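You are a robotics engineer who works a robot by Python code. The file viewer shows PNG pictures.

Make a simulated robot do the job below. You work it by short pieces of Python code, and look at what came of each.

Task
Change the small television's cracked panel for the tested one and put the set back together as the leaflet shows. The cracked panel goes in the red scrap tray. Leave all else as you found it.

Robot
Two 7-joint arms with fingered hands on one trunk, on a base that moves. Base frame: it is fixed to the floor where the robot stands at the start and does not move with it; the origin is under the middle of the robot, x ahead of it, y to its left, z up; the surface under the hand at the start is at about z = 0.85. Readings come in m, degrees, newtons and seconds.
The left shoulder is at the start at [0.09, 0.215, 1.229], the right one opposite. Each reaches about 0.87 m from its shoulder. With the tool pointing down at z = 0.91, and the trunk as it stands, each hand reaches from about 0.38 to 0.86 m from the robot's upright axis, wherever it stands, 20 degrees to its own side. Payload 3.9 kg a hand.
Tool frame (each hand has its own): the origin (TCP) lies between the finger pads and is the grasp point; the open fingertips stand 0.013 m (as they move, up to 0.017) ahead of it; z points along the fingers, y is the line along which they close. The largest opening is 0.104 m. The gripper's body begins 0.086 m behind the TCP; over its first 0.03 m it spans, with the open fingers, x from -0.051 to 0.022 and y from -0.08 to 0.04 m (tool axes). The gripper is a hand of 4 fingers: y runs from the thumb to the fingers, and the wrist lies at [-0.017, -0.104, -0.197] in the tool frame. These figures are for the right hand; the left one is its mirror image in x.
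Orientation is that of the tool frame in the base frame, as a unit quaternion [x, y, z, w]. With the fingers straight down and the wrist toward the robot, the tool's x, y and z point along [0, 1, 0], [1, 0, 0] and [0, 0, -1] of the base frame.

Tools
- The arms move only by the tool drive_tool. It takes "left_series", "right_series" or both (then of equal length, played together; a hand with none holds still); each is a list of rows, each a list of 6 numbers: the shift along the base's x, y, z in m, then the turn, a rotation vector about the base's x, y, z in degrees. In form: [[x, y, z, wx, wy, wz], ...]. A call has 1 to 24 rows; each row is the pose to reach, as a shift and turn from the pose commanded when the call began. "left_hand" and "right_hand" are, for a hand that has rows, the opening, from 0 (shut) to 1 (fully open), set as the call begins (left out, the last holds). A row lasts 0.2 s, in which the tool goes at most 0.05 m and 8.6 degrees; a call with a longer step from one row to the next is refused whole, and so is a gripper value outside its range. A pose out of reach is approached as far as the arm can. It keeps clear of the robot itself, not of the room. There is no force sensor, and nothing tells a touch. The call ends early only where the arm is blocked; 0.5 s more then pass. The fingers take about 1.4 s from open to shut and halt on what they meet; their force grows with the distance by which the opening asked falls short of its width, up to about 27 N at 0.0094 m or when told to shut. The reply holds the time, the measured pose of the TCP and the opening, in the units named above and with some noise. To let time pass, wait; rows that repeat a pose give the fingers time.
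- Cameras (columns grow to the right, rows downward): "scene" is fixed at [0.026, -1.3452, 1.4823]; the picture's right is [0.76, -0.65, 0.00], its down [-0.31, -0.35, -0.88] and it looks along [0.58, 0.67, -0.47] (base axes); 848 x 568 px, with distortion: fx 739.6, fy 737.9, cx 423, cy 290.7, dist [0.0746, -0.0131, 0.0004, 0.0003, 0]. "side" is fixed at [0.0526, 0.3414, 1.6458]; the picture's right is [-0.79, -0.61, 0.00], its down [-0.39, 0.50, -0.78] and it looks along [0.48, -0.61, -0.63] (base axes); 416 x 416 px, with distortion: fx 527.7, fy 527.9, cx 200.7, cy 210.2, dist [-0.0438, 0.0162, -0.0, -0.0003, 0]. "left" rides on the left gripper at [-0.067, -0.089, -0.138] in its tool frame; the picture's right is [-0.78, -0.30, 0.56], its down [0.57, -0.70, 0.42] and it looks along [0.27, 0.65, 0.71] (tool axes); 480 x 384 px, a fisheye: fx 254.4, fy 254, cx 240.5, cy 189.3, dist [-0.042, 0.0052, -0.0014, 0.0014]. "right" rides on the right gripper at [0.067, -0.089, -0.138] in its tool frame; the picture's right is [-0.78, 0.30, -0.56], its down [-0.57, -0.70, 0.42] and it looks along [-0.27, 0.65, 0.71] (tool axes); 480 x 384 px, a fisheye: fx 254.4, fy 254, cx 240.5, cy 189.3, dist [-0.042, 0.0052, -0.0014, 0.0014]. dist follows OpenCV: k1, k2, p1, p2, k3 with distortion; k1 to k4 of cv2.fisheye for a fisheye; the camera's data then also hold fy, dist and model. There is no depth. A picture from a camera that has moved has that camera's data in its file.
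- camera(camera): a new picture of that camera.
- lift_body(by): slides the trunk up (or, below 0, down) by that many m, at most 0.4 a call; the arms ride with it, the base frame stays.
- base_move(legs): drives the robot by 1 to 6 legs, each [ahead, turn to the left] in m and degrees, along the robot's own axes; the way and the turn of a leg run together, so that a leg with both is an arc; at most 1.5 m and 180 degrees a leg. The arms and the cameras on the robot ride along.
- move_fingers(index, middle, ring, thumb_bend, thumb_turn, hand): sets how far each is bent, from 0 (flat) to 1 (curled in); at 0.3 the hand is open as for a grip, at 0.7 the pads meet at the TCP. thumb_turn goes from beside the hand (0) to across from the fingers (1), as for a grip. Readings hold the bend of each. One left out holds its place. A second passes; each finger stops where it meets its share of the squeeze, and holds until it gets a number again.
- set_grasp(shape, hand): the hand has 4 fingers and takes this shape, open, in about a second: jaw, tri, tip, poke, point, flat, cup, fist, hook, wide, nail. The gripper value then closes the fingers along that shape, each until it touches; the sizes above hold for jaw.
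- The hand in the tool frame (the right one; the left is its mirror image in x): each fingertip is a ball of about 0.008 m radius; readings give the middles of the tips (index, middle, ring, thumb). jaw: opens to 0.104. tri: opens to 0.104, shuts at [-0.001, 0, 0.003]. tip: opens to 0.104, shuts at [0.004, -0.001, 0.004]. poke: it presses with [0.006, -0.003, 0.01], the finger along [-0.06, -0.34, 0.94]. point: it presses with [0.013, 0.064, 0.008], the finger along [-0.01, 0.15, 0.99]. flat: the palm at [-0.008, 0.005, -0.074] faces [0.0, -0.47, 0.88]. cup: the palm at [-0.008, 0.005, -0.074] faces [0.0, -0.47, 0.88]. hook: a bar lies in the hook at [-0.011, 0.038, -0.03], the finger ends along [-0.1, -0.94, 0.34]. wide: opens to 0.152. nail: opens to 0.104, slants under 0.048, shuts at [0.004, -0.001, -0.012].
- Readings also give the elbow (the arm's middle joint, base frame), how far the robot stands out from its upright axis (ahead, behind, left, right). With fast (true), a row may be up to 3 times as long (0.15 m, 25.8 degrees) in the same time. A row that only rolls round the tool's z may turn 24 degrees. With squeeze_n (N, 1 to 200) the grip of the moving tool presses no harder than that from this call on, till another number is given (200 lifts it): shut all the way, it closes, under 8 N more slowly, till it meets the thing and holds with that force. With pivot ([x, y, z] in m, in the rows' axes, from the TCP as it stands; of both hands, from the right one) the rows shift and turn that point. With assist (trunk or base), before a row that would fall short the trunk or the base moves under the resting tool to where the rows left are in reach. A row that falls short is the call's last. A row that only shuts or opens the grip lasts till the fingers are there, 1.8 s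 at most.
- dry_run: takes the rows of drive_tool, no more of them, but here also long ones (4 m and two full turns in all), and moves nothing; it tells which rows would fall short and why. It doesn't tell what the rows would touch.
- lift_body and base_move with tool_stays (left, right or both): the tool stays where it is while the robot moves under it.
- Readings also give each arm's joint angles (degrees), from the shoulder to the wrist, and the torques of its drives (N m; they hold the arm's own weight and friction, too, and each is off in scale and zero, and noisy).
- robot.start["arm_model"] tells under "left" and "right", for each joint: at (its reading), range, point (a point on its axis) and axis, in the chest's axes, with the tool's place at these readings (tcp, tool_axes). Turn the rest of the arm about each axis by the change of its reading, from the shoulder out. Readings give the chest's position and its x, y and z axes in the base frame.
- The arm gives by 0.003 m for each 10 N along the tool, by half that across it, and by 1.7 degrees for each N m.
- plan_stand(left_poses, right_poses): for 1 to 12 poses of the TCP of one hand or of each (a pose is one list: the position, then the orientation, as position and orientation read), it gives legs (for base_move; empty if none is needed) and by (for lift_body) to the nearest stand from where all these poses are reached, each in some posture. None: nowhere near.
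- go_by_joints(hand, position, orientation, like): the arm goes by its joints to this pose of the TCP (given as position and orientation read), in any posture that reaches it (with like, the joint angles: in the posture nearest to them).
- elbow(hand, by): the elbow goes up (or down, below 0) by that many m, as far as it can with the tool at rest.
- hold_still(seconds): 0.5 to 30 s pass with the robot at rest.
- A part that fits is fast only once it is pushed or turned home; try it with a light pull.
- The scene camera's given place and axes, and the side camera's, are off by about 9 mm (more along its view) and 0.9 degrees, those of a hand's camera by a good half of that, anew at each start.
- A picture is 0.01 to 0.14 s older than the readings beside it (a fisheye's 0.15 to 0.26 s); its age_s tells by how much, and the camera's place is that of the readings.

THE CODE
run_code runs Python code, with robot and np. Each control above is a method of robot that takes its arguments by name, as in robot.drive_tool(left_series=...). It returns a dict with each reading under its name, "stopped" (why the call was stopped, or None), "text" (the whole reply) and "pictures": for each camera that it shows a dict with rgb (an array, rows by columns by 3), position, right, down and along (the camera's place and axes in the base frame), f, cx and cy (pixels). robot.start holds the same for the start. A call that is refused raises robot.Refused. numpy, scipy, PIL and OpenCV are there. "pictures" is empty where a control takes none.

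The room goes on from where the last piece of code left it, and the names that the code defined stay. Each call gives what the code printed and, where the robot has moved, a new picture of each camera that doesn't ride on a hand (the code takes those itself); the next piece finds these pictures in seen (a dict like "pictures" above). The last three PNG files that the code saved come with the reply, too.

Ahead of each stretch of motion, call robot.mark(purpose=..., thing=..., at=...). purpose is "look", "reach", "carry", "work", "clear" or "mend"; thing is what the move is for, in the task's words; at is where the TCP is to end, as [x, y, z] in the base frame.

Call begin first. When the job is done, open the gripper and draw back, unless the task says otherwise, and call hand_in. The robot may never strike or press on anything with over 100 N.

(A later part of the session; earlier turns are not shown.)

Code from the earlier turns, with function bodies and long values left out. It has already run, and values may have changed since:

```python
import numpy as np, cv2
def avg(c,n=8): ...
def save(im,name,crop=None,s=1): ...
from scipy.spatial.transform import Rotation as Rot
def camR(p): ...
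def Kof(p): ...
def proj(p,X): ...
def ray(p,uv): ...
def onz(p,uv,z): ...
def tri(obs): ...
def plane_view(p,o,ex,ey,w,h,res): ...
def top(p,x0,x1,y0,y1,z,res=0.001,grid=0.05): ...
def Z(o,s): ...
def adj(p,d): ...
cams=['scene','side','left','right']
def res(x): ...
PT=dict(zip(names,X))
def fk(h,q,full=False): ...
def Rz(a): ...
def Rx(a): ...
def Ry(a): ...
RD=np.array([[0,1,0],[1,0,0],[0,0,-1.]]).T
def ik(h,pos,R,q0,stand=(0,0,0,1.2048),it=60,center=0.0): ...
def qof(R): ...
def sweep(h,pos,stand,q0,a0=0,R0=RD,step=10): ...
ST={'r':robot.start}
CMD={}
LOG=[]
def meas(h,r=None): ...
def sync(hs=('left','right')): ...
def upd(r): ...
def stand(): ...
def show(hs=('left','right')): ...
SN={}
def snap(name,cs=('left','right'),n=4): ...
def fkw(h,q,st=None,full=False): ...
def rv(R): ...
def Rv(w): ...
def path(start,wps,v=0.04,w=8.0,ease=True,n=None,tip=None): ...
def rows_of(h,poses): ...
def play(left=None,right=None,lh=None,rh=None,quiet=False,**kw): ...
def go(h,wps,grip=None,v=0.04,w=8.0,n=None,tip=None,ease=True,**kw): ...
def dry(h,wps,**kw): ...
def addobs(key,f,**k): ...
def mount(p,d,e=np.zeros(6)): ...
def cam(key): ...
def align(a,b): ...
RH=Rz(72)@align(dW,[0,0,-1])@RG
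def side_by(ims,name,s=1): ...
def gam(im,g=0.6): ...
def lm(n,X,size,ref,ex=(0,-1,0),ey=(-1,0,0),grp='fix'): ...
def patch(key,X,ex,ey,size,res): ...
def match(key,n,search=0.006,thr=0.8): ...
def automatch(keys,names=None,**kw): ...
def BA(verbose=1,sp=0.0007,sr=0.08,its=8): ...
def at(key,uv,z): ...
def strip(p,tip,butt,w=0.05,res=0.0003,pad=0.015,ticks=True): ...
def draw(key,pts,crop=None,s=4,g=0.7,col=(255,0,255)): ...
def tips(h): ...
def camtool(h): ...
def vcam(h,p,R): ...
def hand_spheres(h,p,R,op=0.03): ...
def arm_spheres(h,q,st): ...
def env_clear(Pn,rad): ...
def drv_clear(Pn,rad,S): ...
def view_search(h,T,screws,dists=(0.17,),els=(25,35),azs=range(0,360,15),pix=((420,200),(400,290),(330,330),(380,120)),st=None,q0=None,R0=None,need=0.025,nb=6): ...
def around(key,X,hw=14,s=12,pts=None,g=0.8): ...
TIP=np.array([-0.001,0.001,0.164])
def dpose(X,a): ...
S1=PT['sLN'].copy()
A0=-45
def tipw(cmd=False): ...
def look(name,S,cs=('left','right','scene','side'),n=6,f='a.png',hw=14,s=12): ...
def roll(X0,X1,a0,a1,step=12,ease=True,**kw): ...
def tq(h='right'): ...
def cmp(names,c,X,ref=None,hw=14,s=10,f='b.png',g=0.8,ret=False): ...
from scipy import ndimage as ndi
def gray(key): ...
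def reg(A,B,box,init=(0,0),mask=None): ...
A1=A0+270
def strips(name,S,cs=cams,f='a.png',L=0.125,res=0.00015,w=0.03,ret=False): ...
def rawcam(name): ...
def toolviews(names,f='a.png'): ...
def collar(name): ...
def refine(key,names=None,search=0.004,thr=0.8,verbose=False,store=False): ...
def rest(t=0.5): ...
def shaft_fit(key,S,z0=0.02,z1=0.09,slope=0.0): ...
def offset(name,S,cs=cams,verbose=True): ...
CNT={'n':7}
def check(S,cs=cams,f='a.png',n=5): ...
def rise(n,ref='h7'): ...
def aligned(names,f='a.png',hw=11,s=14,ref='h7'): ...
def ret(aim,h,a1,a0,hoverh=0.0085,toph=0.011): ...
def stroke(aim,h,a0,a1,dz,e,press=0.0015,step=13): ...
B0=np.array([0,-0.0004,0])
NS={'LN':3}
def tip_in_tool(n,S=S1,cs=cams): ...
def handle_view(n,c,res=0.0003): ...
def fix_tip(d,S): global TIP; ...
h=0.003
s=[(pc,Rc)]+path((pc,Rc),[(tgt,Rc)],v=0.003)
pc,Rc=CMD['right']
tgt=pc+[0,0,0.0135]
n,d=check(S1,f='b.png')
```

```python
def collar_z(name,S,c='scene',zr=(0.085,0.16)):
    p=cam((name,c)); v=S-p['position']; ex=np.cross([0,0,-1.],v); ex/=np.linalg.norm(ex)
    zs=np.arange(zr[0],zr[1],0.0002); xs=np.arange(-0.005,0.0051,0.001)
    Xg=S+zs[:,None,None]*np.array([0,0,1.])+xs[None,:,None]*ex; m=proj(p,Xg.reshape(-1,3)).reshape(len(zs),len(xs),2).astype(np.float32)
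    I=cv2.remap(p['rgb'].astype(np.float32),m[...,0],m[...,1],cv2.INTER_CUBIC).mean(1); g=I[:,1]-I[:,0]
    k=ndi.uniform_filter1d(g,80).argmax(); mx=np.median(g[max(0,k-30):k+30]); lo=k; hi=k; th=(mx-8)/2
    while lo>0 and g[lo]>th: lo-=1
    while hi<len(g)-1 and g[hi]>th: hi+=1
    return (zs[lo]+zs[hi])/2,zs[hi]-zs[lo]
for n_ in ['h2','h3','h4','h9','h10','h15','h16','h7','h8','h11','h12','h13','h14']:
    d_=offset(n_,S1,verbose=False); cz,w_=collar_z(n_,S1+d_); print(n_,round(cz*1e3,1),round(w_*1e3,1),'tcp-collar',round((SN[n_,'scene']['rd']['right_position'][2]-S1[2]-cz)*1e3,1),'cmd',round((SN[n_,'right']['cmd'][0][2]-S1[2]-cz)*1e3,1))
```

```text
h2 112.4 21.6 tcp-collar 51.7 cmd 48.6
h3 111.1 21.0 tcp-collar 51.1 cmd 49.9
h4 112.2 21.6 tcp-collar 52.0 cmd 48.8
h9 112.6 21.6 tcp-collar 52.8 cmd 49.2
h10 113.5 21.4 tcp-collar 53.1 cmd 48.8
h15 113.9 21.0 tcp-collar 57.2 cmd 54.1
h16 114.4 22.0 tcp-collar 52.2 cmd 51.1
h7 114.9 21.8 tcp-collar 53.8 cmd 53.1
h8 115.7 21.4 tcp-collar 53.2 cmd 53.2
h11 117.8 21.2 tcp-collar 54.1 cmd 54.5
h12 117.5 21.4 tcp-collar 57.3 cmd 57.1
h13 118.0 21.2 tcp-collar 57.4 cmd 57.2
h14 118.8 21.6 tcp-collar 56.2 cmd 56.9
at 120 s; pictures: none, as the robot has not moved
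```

```python
CZ=0.1114
def quick(S,cs=('scene','side'),n=3):
    CNT['n']+=1; name='h%d'%CNT['n']; snap(name,cs,n); d=offset(name,S,cs,False); return name,d,collar_z(name,S+d)[0]-CZ
def hover_update(S,cs=cams,f=None):
    global TIP
    name,d=check(S,cs,f=f); cz=collar_z(name,S+d)[0]-CZ; p,R=CMD['right']
    TIP=R.T@(S+d-B0+[0,0,cz]-p); print('  TIP',np.round(TIP*1e3,1),'height',round(cz*1e3,1)); return name,d
def seat(S,h,a0,press=0.0015,cs=('scene','side')):
    play(right=[dpose(S+[0,0,h+0.0065],a0),dpose(S+[0,0,h+0.004],a0),dpose(S+[0,0,h+0.001],a0),dpose(S+[0,0,h-press],a0)],quiet=True)
    name,d,cz=quick(S,cs); ok=np.linalg.norm(d-B0)<0.0016 and cz-h<0.0022
    print('  seat: off',np.round((d-B0)[:2]*1e3,1),'height over head',round((cz-h)*1e3,1),'OK' if ok else 'MISS'); return ok
def turn(S,h,a0,a1,dz,press=0.0015,step=13,cs=('scene','side'),relax=0.25):
    global TIP
    T0=TIP.copy(); T1=T0.copy(); T1[:2]+=relax*(np.array([-0.001,-0.001])-T0[:2])
    n=int(np.ceil(abs(a1-a0)/step))+1; sp=np.ones(n); sp[0]=sp[-1]=0.5; s=[]
    for f in np.cumsum(sp)/sp.sum():
        TIP=T0+(T1-T0)*f; s.append(dpose(S+[0,0,h-press+dz*f],a0+(a1-a0)*f))
    r=play(right=s,quiet=True); name,d,cz=quick(S,cs); t=tipw()-tipw(True)
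    print('  end: off',np.round((d-B0)[:2]*1e3,1),'rise',round(cz*1e3,2),'err',np.round(t*1e3,1),'rot',np.round(rv(meas('right')[1]@CMD['right'][1].T),1),'t7',tq()[6],'w',r['right_width'])
    return r,cz,name
def ret(S,h,a1,a0,hoverh=0.0075,toph=0.010):
    s=[dpose(S+[0,0,h+0.004],a1),dpose(S+[0,0,h+toph],a1)]+roll(S+[0,0,h+toph],S+[0,0,h+hoverh],a1,a0,22)
    r=play(right=s,quiet=True); rest(); return r
h=0.0030; p,R=CMD['right']; TIP=R.T@(S1+[0,0,h]-(p+[0,0,0.0012])); print(TIP)
robot.mark(purpose='work',thing='chassis screw, near left',at=dpose(S1,A0)[0].tolist())
names_=[]
for k in range(3):
    if k>0 and not seat(S1,h,A0): break
    r,cz,n=turn(S1,h,A0,A1,0.00053); h=0.5*(h+0.00053)+0.5*min(cz,h+0.001); NS['LN']+=1
    if r.get('stopped'): break
    ret(S1,h,A1,A0); n,d=hover_update(S1); names_.append(n)
    if np.linalg.norm(d)>0.0045: break
aligned(['h14']+names_,hw=13,s=12)
```

```text
[-0.0005 -0.0005  0.1637]
  end: off [0.3 0.4] rise 1.9 err [-1.4 -0.7  1.5] rot [-0.1  0.3  0.2] t7 0.16 w 0.02
h18 scene -3.2 ( 1.3, 0.15, az  -24) | side -0.5 (-0.4, 0.10, az -139) | left  1.5 (-1.2, 0.11, az -165) | right  1.7 (-0.5, 0.07, az -171) -> [-2.2  2.8]
  TIP [ 1.000e-01 -4.400e+00  1.641e+02] height 9.8
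  seat: off [0.6 0.6] height over head 0.5 OK
  end: off [-0.9 -0.5] rise 1.9 err [0.7 0.6 1.8] rot [ 0.1 -0.3  0.3] t7 0.1 w 0.0201
h21 scene -0.1 ( 1.2, 0.18, az  -24) | side -1.0 (-0.1, 0.19, az -139) | left  4.5 (-2.4, 0.19, az -165) | right  4.2 (-1.9, 0.10, az -171) -> [-3.  -5.5]
  TIP [ -6.   -2.1 160.9] height 13.3
h14 lower edge 4.38
h18 lower edge 4.34
h21 lower edge 4.67
at 140 s; pictures: scene, side, a.png
```

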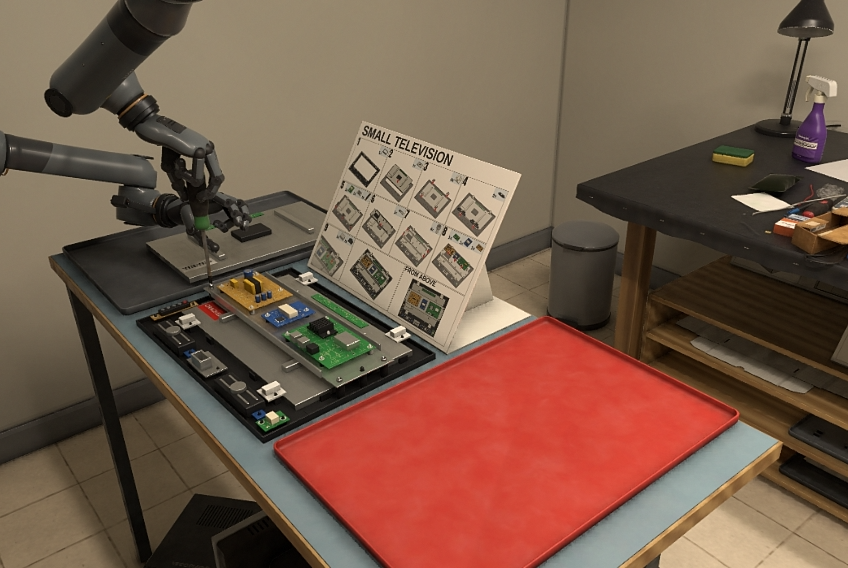

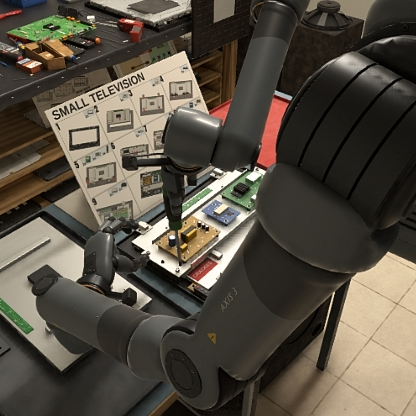

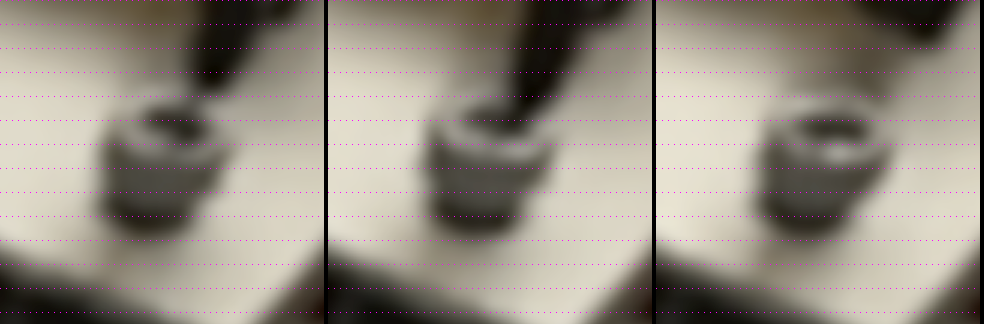

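```python
side_by([handle_view('h16','left'),handle_view('h18','left'),handle_view('h21','left'),handle_view('h18','scene'),handle_view('h21','scene')],'a.png',1)
side_by(strips('h21',S1,ret=True,w=0.04),'b.png')
for L_ in LOG[-14:]: print(L_['time_s'],np.round(np.array(L_['right_fingertips'])[[0,1,3]]*1e3,1).tolist(),L_['right_bend'],L_['right_width'])
toolviews(['h16','h18','h21'],'c.png')
```

```text
114.8 [[8.7, 17.3, 4.5], [-11.1, 17.4, 2.8], [0.3, -17.7, 1.9]] [0.63, 0.62, 1.0, 0.62, 1.0] 0.0208
116.0 [[8.3, 17.5, 2.9], [-11.1, 17.4, 2.8], [0.1, -17.7, 2.0]] [0.64, 0.63, 1.0, 0.62, 1.0] 0.0218
116.5 [[8.3, 17.5, 2.9], [-11.1, 17.4, 2.8], [0.1, -17.7, 2.0]] [0.64, 0.63, 1.0, 0.62, 1.0] 0.0207
118.3 [[8.6, 15.3, 3.5], [-10.3, 16.0, 0.6], [0.2, -21.5, 3.0]] [0.64, 0.67, 1.0, 0.6, 1.0] 0.0258
118.8 [[8.6, 15.3, 3.5], [-10.3, 16.0, 0.6], [0.2, -21.5, 3.0]] [0.64, 0.68, 1.0, 0.6, 1.0] 0.0256
119.8 [[8.6, 15.3, 3.5], [-11.3, 16.3, 0.7], [0.6, -19.9, 3.6]] [0.65, 0.66, 1.0, 0.61, 1.0] 0.0197
120.3 [[8.3, 15.8, 3.3], [-11.3, 16.3, 0.7], [0.6, -19.9, 3.6]] [0.65, 0.66, 1.0, 0.61, 1.0] 0.02
125.2 [[8.3, 15.8, 3.3], [-11.3, 16.3, 0.7], [0.6, -19.9, 3.6]] [0.65, 0.67, 1.0, 0.61, 1.0] 0.02
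128.9 [[8.0, 16.1, 4.6], [-10.6, 15.2, 0.8], [-0.2, -18.8, 3.2]] [0.64, 0.67, 1.0, 0.61, 1.0] 0.0189
129.4 [[7.5, 16.3, 2.9], [-10.6, 15.2, 0.8], [0.3, -20.1, 3.2]] [0.64, 0.67, 1.0, 0.61, 1.0] 0.0208
130.6 [[7.5, 16.3, 2.9], [-11.3, 14.0, 0.0], [0.3, -20.1, 3.2]] [0.64, 0.68, 1.0, 0.61, 1.0] 0.0208
135.5 [[7.5, 16.3, 2.9], [-11.3, 14.0, 0.0], [0.3, -20.1, 3.2]] [0.64, 0.69, 1.0, 0.61, 1.0] 0.0201
139.2 [[7.5, 16.3, 2.9], [-10.4, 11.3, -1.0], [0.2, -19.0, 3.4]] [0.64, 0.7, 1.0, 0.62, 1.0] 0.0192
139.7 [[8.3, 16.3, 3.6], [-10.4, 11.3, -1.0], [0.1, -20.2, 3.1]] [0.64, 0.7, 1.0, 0.61, 1.0] 0.0197
at 140 s; pictures: a.png, b.png, c.png
```

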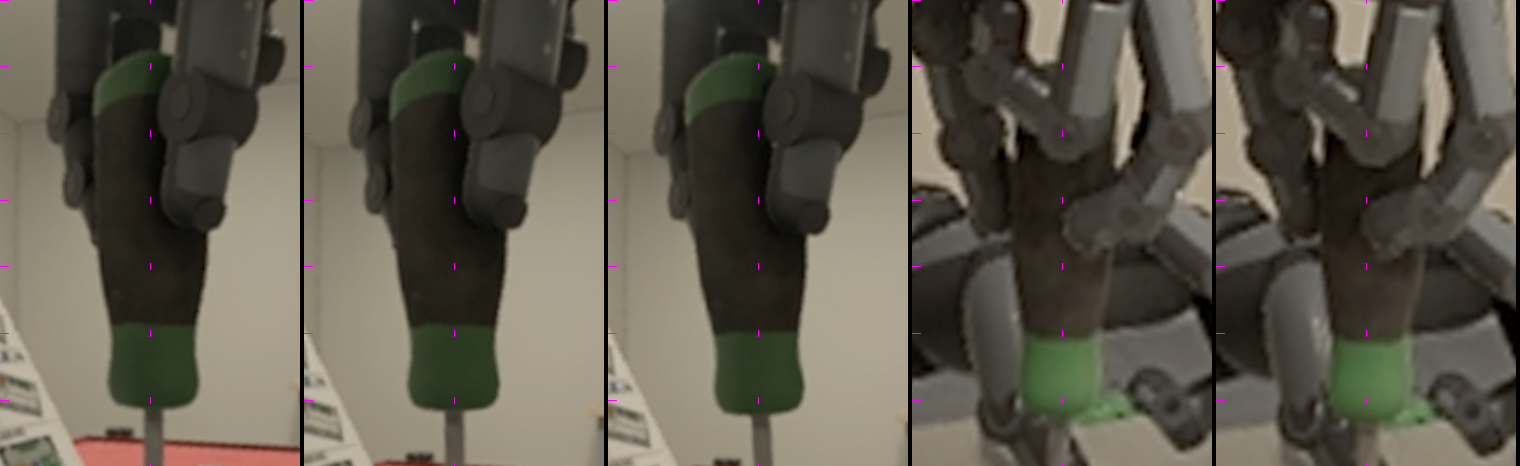

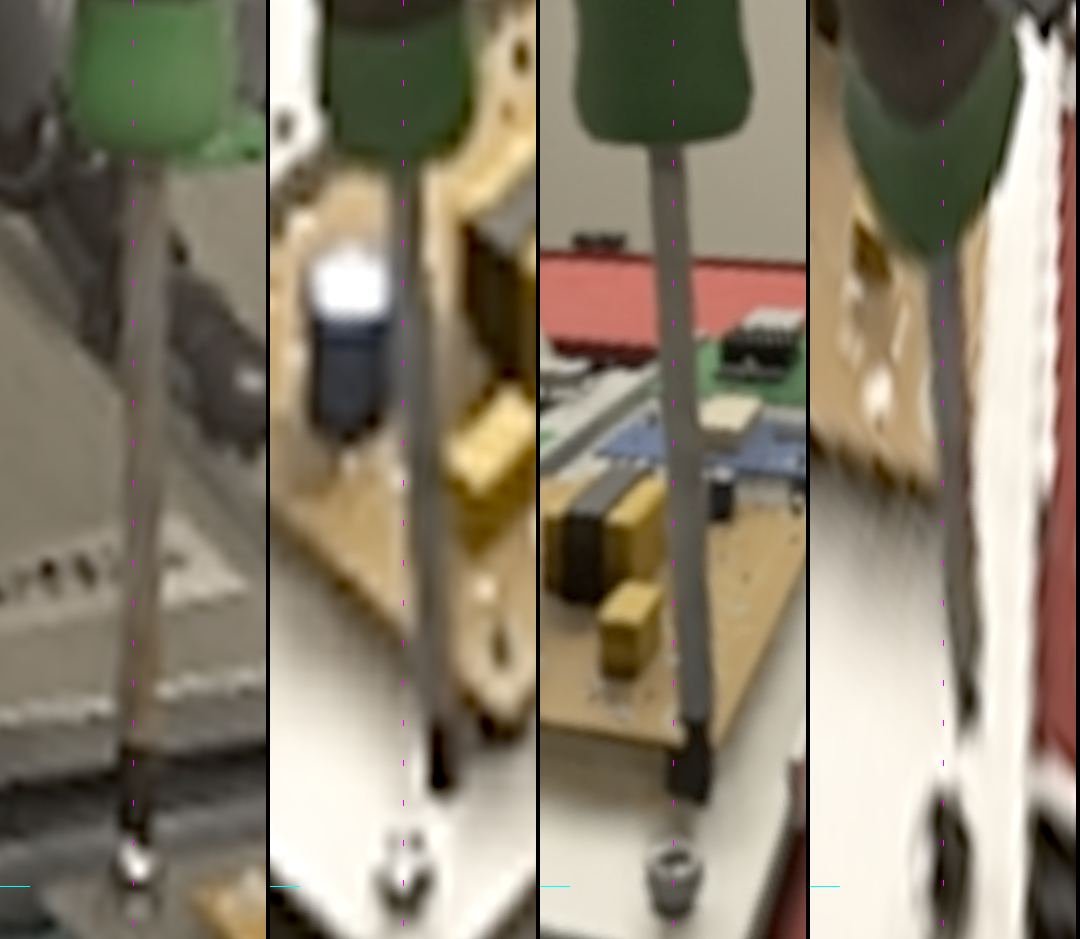

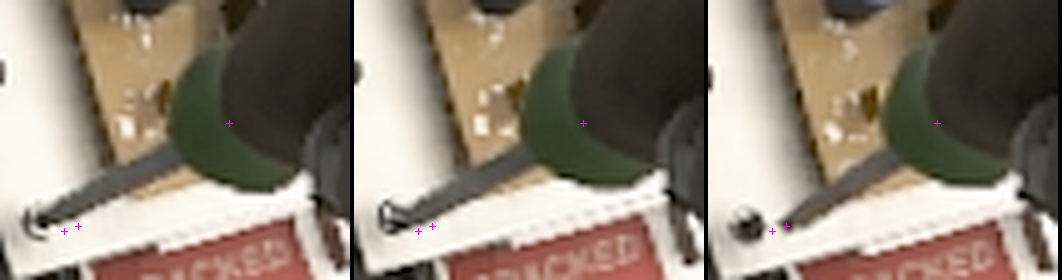

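```python
def avg_meas(h,n=12):
    L=LOG[-n:]; return np.mean([l[h+'_position'] for l in L],0),Rot.from_quat([l[h+'_orientation'] for l in L]).mean().as_matrix()
CMD['left']=avg_meas('left'); print(CMD['left'][0])
colc=S1+[0.002,-0.0016,0.1247]; tipp=S1+[-0.003,-0.0051,0.0133]; dD=(tipp-colc)/np.linalg.norm(tipp-colc)
RL=align([0,0,-1],dD)@RH
gp=colc-dD*0.003; PLg=gp-RL[:,2]*0.003
pre=PLg-RL[:,2]*0.055
s=path(CMD['left'],[(pre+[0.01,0.01,-0.01],RL),(pre,RL)],v=0.03)
pr,Rr=CMD['right']; A_,ra=hand_spheres('right',pr,Rr,0.022); A_=np.r_[A_,[pr+Rr@[0,0,z] for z in np.arange(0.02,0.17,0.01)]]; ra=np.r_[ra,np.full(15,0.015)]
for p,R in s+[(PLg,RL)]:
    B_,rb=hand_spheres('left',p,R,0.046); print(np.round(p,3),round((np.linalg.norm(A_[:,None]-B_[None],axis=2)-ra[:,None]-rb[None]).min(),3),round(env_clear(B_,rb),3))
dry('left',s+[(PLg,RL)])
```

```text
[ 0.59985833 -0.17226667  0.9523    ]
Traceback (most recent call last):
  File "code55", line 12, in <module>
    B_,rb=hand_spheres('left',p,R,0.046); print(np.round(p,3),round((np.linalg.norm(A_[:,None]-B_[None],axis=2)-ra[:,None]-rb[None]).min(),3),round(env_clear(B_,rb),3))
                                                                     ~~~~~~~~~~~~~~~~~~~~~~~~~~~~~~~~~~~~~~~~~~^~~~~~~~~~~
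ValueError: operands could not be broadcast together with shapes (33,17) (32,1)
at 140 s; pictures: none, as the robot has not moved
```

```python
A_,ra=hand_spheres('right',pr,Rr,0.022); ex_=np.array([pr+Rr@[0,0,z] for z in np.arange(0.02,0.17,0.01)]); A_=np.r_[A_,ex_]; ra=np.r_[ra,np.full(len(ex_),0.013)]
def gap(A_,ra,B_,rb): return (np.linalg.norm(A_[:,None]-B_[None],axis=2)-ra[:,None]-rb[None]).min()
for p,R in s+[(PLg,RL)]:
    B_,rb=hand_spheres('left',p,R,0.046); print(np.round(p,3),round(gap(A_,ra,B_,rb),3),round(env_clear(B_,rb),3))
d_=dry('left',s+[(PLg,RL)])
```

```text
[ 0.597 -0.171  0.957] 0.04 0.038
[ 0.593 -0.168  0.965] 0.039 0.049
[ 0.588 -0.164  0.974] 0.04 0.058
[ 0.583 -0.161  0.983] 0.041 0.067
[ 0.578 -0.158  0.991] 0.044 0.07
[ 0.573 -0.155  1.   ] 0.047 0.073
[ 0.567 -0.154  1.01 ] 0.048 0.077
[ 0.559 -0.162  1.017] 0.039 0.085
[ 0.538 -0.213  1.01 ] 0.007 0.073
every row is in reach
left fingertips at the last pose, as now bent (base frame): [[0.565, -0.229, 1.018], [0.566, -0.226, 0.998], [0.552, -0.156, 0.988], [0.507, -0.203, 1.011]]
at 140 s; pictures: scene, side
```

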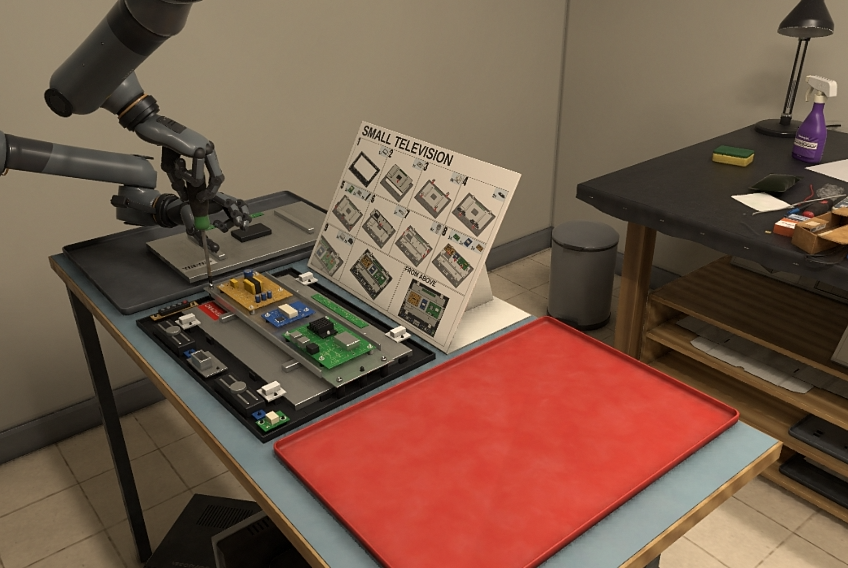

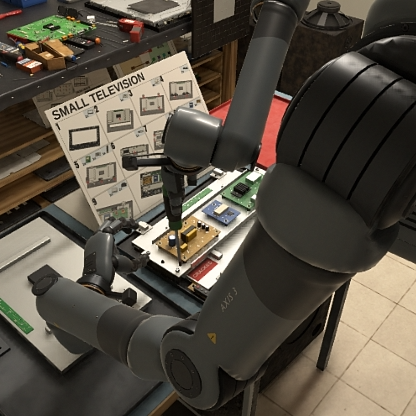

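```python
PLg=PLg+[0,0,0.003]
robot.mark(purpose='mend',thing='screwdriver',at=PLg.tolist())
go('left',[(pre+[0.01,0.01,-0.01],RL),(pre+[0,0,0.003],RL),(PLg,RL)],v=0.025); rest()
snap('g2',cams,4)
pts=np.r_[tips('left'),[colc]]
side_by([draw(('g2','left'),pts,(160,130,340,310),4),draw(('g2','scene'),pts,(160,180,250,270),8),],'a.png')
side_by([draw(('g2','right'),pts,(140,170,280,310),5),draw(('g2','side'),pts,(130,180,220,270),8),],'b.png')
```

```text
left [ 0.5375 -0.2121  1.014 ] w 0.0461 q [6.5, 21.4, -24.5, 82.3, 110.7, -52.4, -9.9]  err mm [-0.8  0.5  0.9] deg [ 0.26  0.07 -0.07]
t 142.2 stand [ 0.0797 -0.2008 -0.063   1.4465]
at 143 s; pictures: scene, side, a.png, b.png
```

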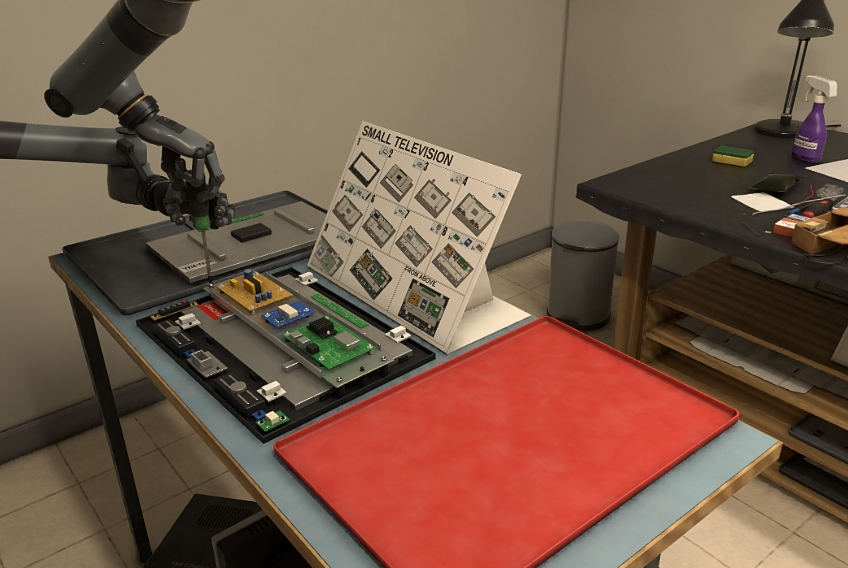

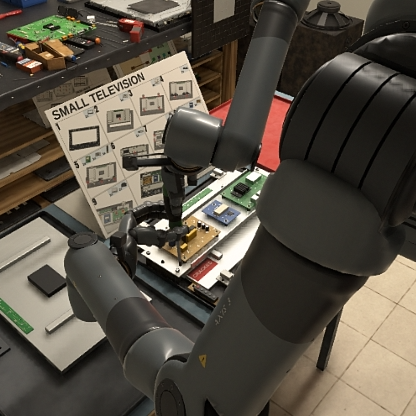

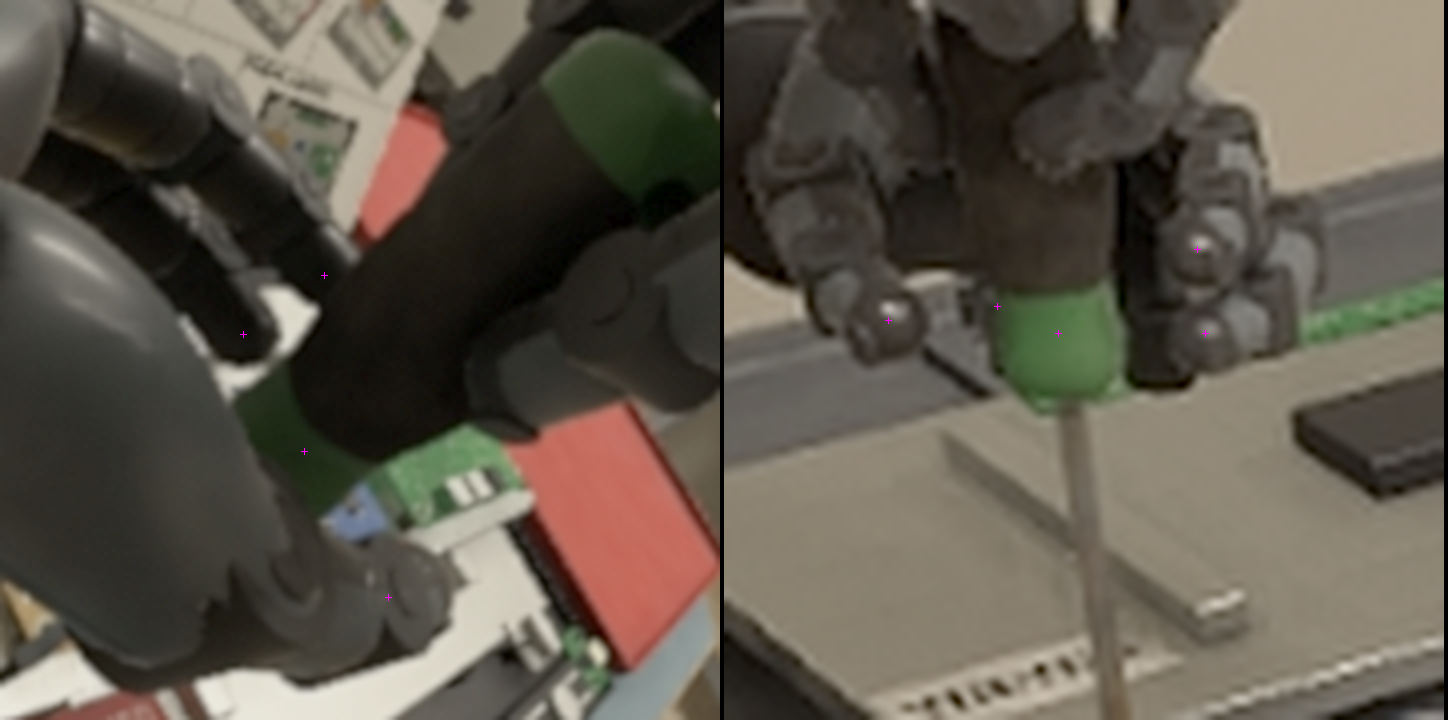

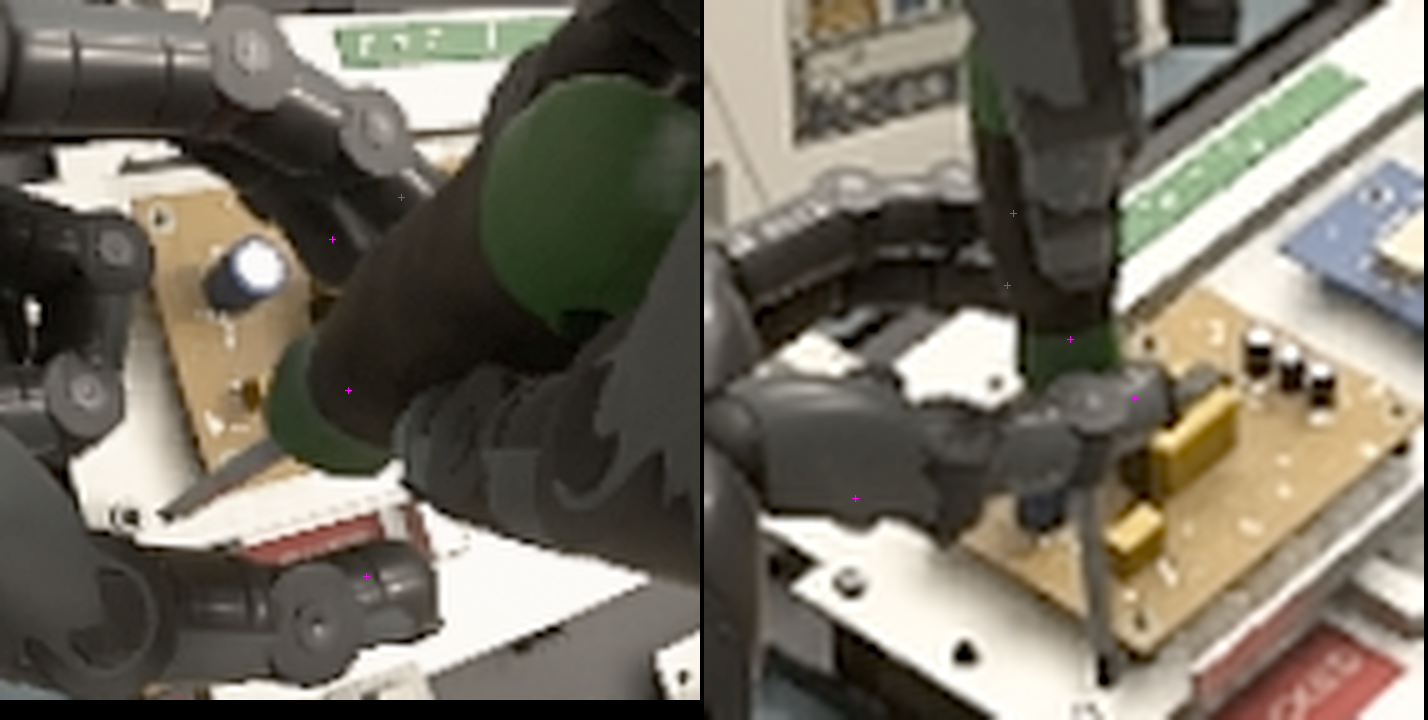

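```python
r=go('left',[CMD['left']],grip=0.11); print(r['left_fingertips'])
if 0.014<r['left_width']<0.028:
    r=go('right',[CMD['right']],grip=0.40); rest()
    snap('g3',cams,5); refine(('g3','right'),search=0.008,verbose=True)
    side_by([strip(cam(('g3',c)),S1+[0,0,0.01],S1+[0,0,0.215],res=0.00025,w=0.06)[0] for c in cams],'a.png')
    print([np.round(strip(cam(('g3',c)),S1+[0,0,0.01],S1+[0,0,0.215])[1],2) for c in cams])
```

```text
left [ 0.5372 -0.213   1.0135] w 0.0179 q [6.6, 21.4, -24.5, 82.1, 110.8, -52.5, -10.0]  err mm [-1.1 -0.4  0.4] deg [ 0.26  0.07 -0.07]
t 144.0 stand [ 0.0798 -0.201  -0.063   1.4465]
[[-0.0077, 0.0158, 0.0043], [0.0106, 0.0167, 0.0033], [0.0296, -0.0072, -0.0582], [0.0001, -0.0164, 0.0017]]
right [ 0.5386 -0.2171  1.056 ] w 0.0425 q [84.0, 28.2, -109.8, 113.4, 54.3, -90.5, 157.5]  err mm [ 0.9 -0.9 -0.2] deg [ 0.26 -0.02  0.03]
t 146.3 stand [ 0.0798 -0.201  -0.063   1.4465]
('g3', 'right') 20 [ 0.6  0.2 -0.5] [ 0.06 -0.06 -0.09] med 0.11
[array([ 0.91, -0.41,  0.  ]), array([-0.75, -0.66, -0.  ]), array([-0.98, -0.19, -0.  ]), array([-0.99, -0.16, -0.  ])]
at 147 s; pictures: scene, side, a.png
```

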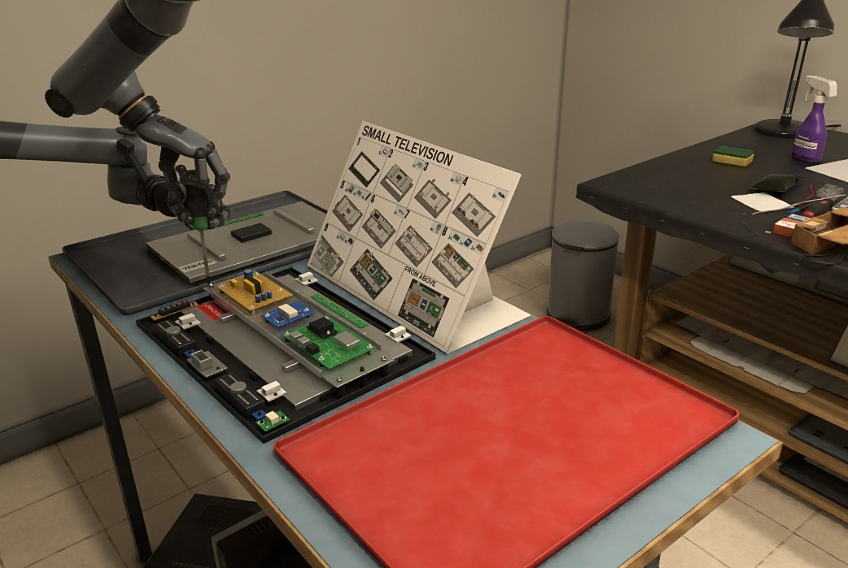

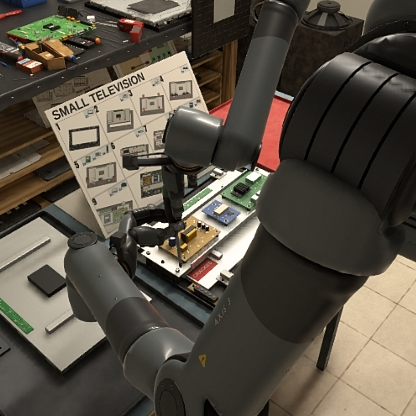

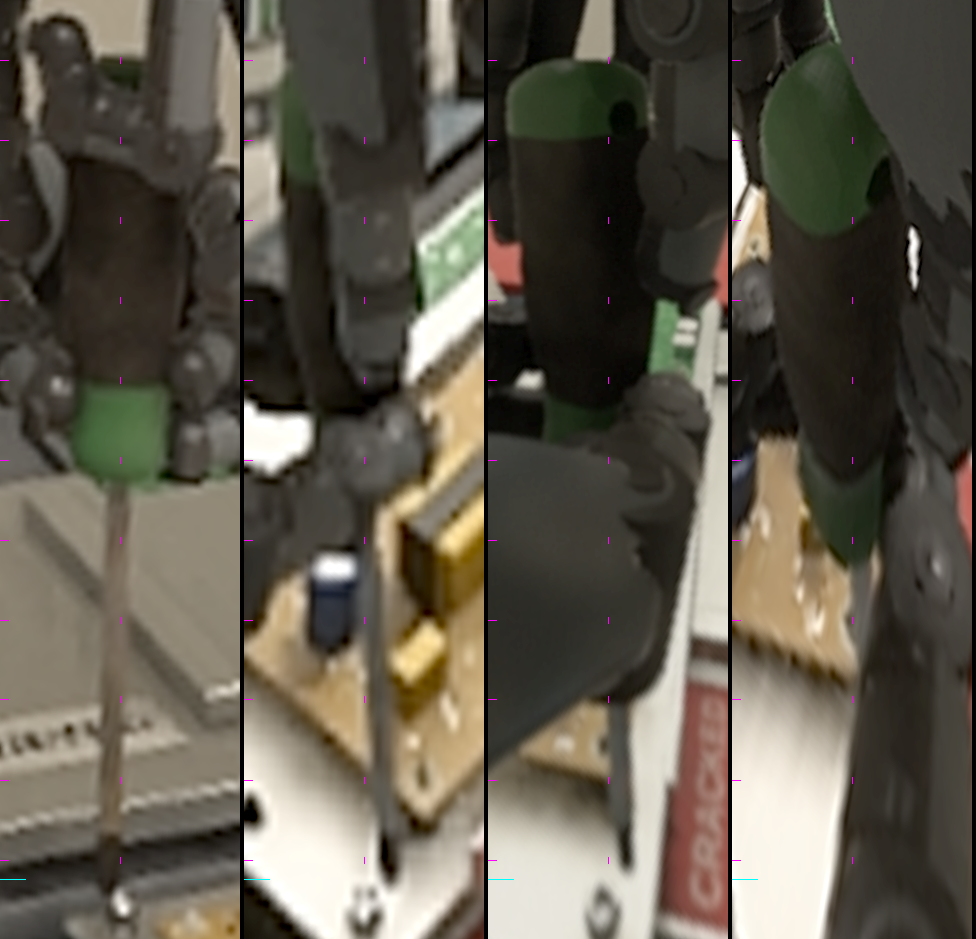

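```python
butt=S1+[0.0055,0.005,0.205]; tipp=S1+[-0.0053,-0.0042,0.015]; dD=(tipp-butt)/np.linalg.norm(tipp-butt)
RR=align([0,0,-1],dD)@Rz(A0)@RD; PR=butt+dD*0.037-RR@np.array([-0.0015,0.001,0])
go('right',[(PR,RR)],n=3)
GV=0.16
r=go('right',[(PR,RR)],grip=GV); rest(); print(np.round(np.array(ST['r']['right_fingertips'])*1e3,1).tolist(),ST['r']['right_bend'],ST['r']['right_width'])
def circ():
    T=np.array(ST['r']['right_fingertips'])[[0,1,3]]*1e3; A=2*(T[1:,:2]-T[0,:2]); b=(T[1:,:2]**2).sum(1)-(T[0,:2]**2).sum(); c=np.linalg.solve(A,b); return np.round(np.r_[c,np.linalg.norm(c-T[0,:2])],1),np.round(T[:,1],1),np.round(T[:,2],1)
print(circ())
```

```text
right [ 0.5382 -0.2078  1.049 ] w 0.0425 q [83.7, 24.5, -108.5, 108.4, 58.9, -91.9, 153.3]  err mm [-0.6  1.1 -1. ] deg [ 0.02  0.07 -0.19]
t 147.7 stand [ 0.0799 -0.201  -0.063   1.4465]
right [ 0.5381 -0.208   1.0488] w 0.0234 q [83.7, 24.6, -108.5, 108.5, 58.8, -91.8, 153.3]  err mm [-0.7  0.9 -1.2] deg [-0.03 -0.07  0.07]
t 149.0 stand [ 0.0798 -0.201  -0.063   1.4465]
[[7.4, 20.1, 3.8], [-10.8, 20.0, 3.9], [-29.5, -5.6, -63.8], [-0.6, -19.1, 1.8]] [0.62, 0.61, 1.0, 0.6, 1.0] 0.0235
(array([-1.6,  1.5, 20.6]), array([ 20.1,  20. , -19.1]), array([3.8, 3.9, 1.8]))
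at 150 s; pictures: scene, side
```

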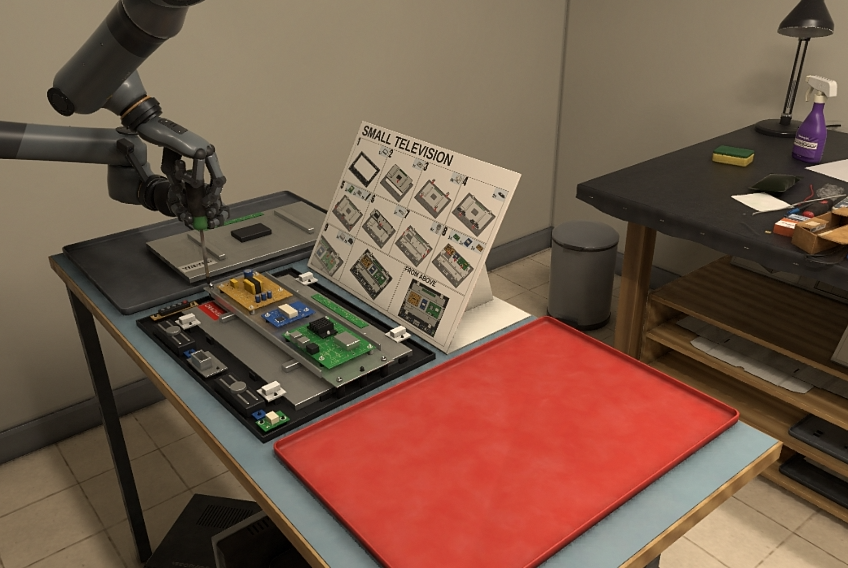

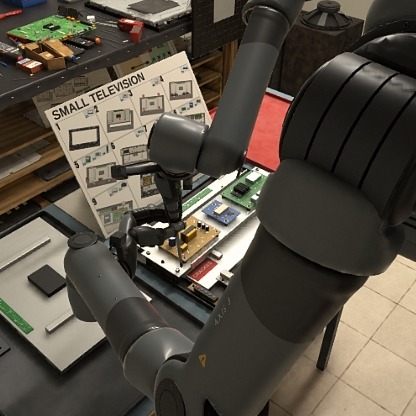

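```python
def los_clear(Pn,rad,S,c):
    o=cam(('s0',c))['position']; m=1
    for dz in(0.0,0.05,0.1):
        v=S+[0,0,dz]-o; L=np.linalg.norm(v); v/=L; t=np.clip((Pn-o)@v,0,L); m=min(m,(np.linalg.norm(Pn-o-t[:,None]*v,axis=1)-rad).min())
    return m
S2=PT['sLF'].copy()
VS=view_search('left',S2,[S2],dists=(0.21,0.25),els=(25,35),azs=range(60,181,15),nb=14,need=0.025)
for v in VS:
    a,b=hand_spheres('left',v[6],v[7],0.046); c,d_=arm_spheres('left',v[8],stand()); print(v[2:6],round(los_clear(np.r_[a,c],np.r_[b,d_],S2,'side'),3))
d_=dry('right',[dpose(S2+[0,0,0.01],-45)]+[dpose(S2+[0,0,0.005],a) for a in range(-25,256,20)])
```

```text
33 0.028 0.04 ((330, 330), 0.25, 35, 105) [ 0.679 -0.116  0.94 ] [ 18.  11.  -2.  50. 111. -47. -47.]
37 0.046 0.046 ((330, 330), 0.25, 35, 105) [ 0.679 -0.129  0.959] [ 25.  11.   0.  42. 113. -57. -62.]
45 0.033 0.04 ((330, 330), 0.25, 35, 120) [ 0.652 -0.105  0.944] [  2.   7.  -3.  71. 110. -32. -46.]
46 0.032 0.057 ((330, 330), 0.25, 35, 105) [ 0.674 -0.143  0.976] [ 30.  11.   1.  35. 114. -67. -75.]
47 0.048 0.047 ((330, 330), 0.25, 35, 120) [ 0.654 -0.118  0.962] [  6.   8.  -1.  68. 112. -42. -59.]
50 0.034 0.072 ((400, 290), 0.25, 35, 105) [ 0.695 -0.093  0.941] [ 17.  14.  -7.  59. 105. -40. -57.]
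52 0.029 0.036 ((330, 330), 0.21, 35, 120) [ 0.668 -0.162  0.956] [ 16.   5.   1.  52. 114. -52. -78.]
52 0.027 0.059 ((330, 330), 0.25, 35, 120) [ 0.652 -0.134  0.979] [  9.   9.  -1.  66. 113. -50. -70.]
57 0.032 0.071 ((400, 290), 0.25, 35, 120) [ 0.659 -0.075  0.938] [  0.  16. -13.  80.  98. -19. -44.]
58 0.041 0.042 ((330, 330), 0.25, 35, 135) [ 0.624 -0.102  0.949] [-10.  -2.   0.  83. 110. -24. -56.]
58 0.027 0.027 ((330, 330), 0.21, 35, 135) [ 0.652 -0.139  0.944] [  0.  -3.   5.  70. 114. -35. -74.]
58 0.046 0.05 ((330, 330), 0.25, 35, 135) [ 0.629 -0.115  0.967] [ -7.   1.   0.  82. 112. -32. -66.]
58 0.031 0.058 ((400, 290), 0.21, 35, 105) [ 0.706 -0.141  0.941] [ 27.   9.  -1.  41. 109. -51. -82.]
58 0.054 0.081 ((400, 290), 0.25, 35, 105) [ 0.698 -0.109  0.964] [ 20.  13.  -4.  56. 108. -50. -73.]
((330, 330), 0.25, 35, 105) 0.021
((330, 330), 0.25, 35, 105) -0.006
((330, 330), 0.25, 35, 120) 0.037
((330, 330), 0.25, 35, 105) -0.029
((330, 330), 0.25, 35, 120) 0.038
((400, 290), 0.25, 35, 105) 0.023
((330, 330), 0.21, 35, 120) 0.029
((330, 330), 0.25, 35, 120) 0.039
((400, 290), 0.25, 35, 120) 0.034
((330, 330), 0.25, 35, 135) 0.015
((330, 330), 0.21, 35, 135) 0.011
((330, 330), 0.25, 35, 135) 0.017
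((400, 290), 0.21, 35, 105) -0.013
((400, 290), 0.25, 35, 105) 0.012
every row is in reach
right fingertips at the last pose, as now bent (base frame): [[0.623, -0.241, 1.045], [0.605, -0.237, 1.044], [0.593, -0.207, 1.112], [0.626, -0.202, 1.046]]
at 150 s; pictures: scene, side
```

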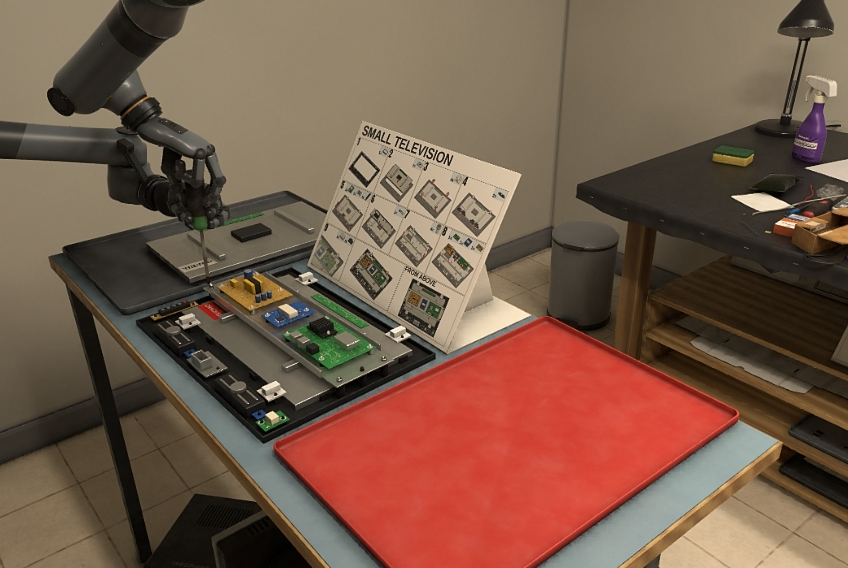

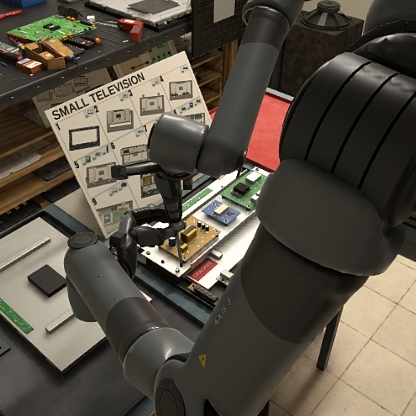

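```python
VL2=(VS[6][6],VS[6][7]); TIP=np.array([-0.0015,0.001,0.158])
robot.mark(purpose='clear',thing='screwdriver',at=VL2[0].tolist())
go('left',[CMD['left']],grip=0.42,quiet=True)
pl,Rl=CMD['left']; back=pl-Rl[:,2]*0.05
go('left',[(back,Rl),(back+[0.05,0.01,-0.015],Rl),VL2],v=0.035)
robot.mark(purpose='reach',thing='chassis screw, far left',at=dpose(S2,A0)[0].tolist())
go('right',[dpose(S1+[0.01,0,0.022],A0),dpose(S2+[-0.012,0,0.02],A0),dpose(S2+[0,0,0.0085],A0)],v=0.02,tip=TIP); rest()
n,d=hover_update(S2,f='a.png'); print(circ())
side_by([around((n,c),S2)[0] for c in cams],'b.png'); save(SN[n,'left']['rgb'],'c.png',None,2)
```

```text
left [ 0.6686 -0.1627  0.9557] w 0.043 q [15.4, 5.7, 0.0, 54.3, 114.7, -50.7, -77.6]  err mm [ 0.5 -0.8 -0.4] deg [ 0.36 -0.14  0.3 ]
t 153.8 stand [ 0.0813 -0.2013 -0.063   1.4437]
right [ 0.6167 -0.2139  1.0473] w 0.0242 q [83.1, 25.3, -108.5, 97.7, 55.4, -84.2, 146.2]  err mm [ 1.1  0.9 -1.7] deg [-0.09  0.21  0.03]
t 155.4 stand [ 0.0823 -0.2018 -0.063   1.4473]
h22 scene -1.6 ( 0.9, 0.11, az  -28) | side  0.8 (-0.2, 0.06, az -135) | left  1.2 (-0.2, 0.05, az -150) | right  1.8 (-0.4, 0.04, az -170) -> [-1.7  0.4]
  TIP [ -2.1  -0.7 158.2] height 8.3
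(array([-3.6,  1.3, 20. ]), array([ 17.6,  20. , -18.5]), array([2.8, 3.9, 2.6]))
at 156 s; pictures: scene, side, a.png, b.png, c.png
```

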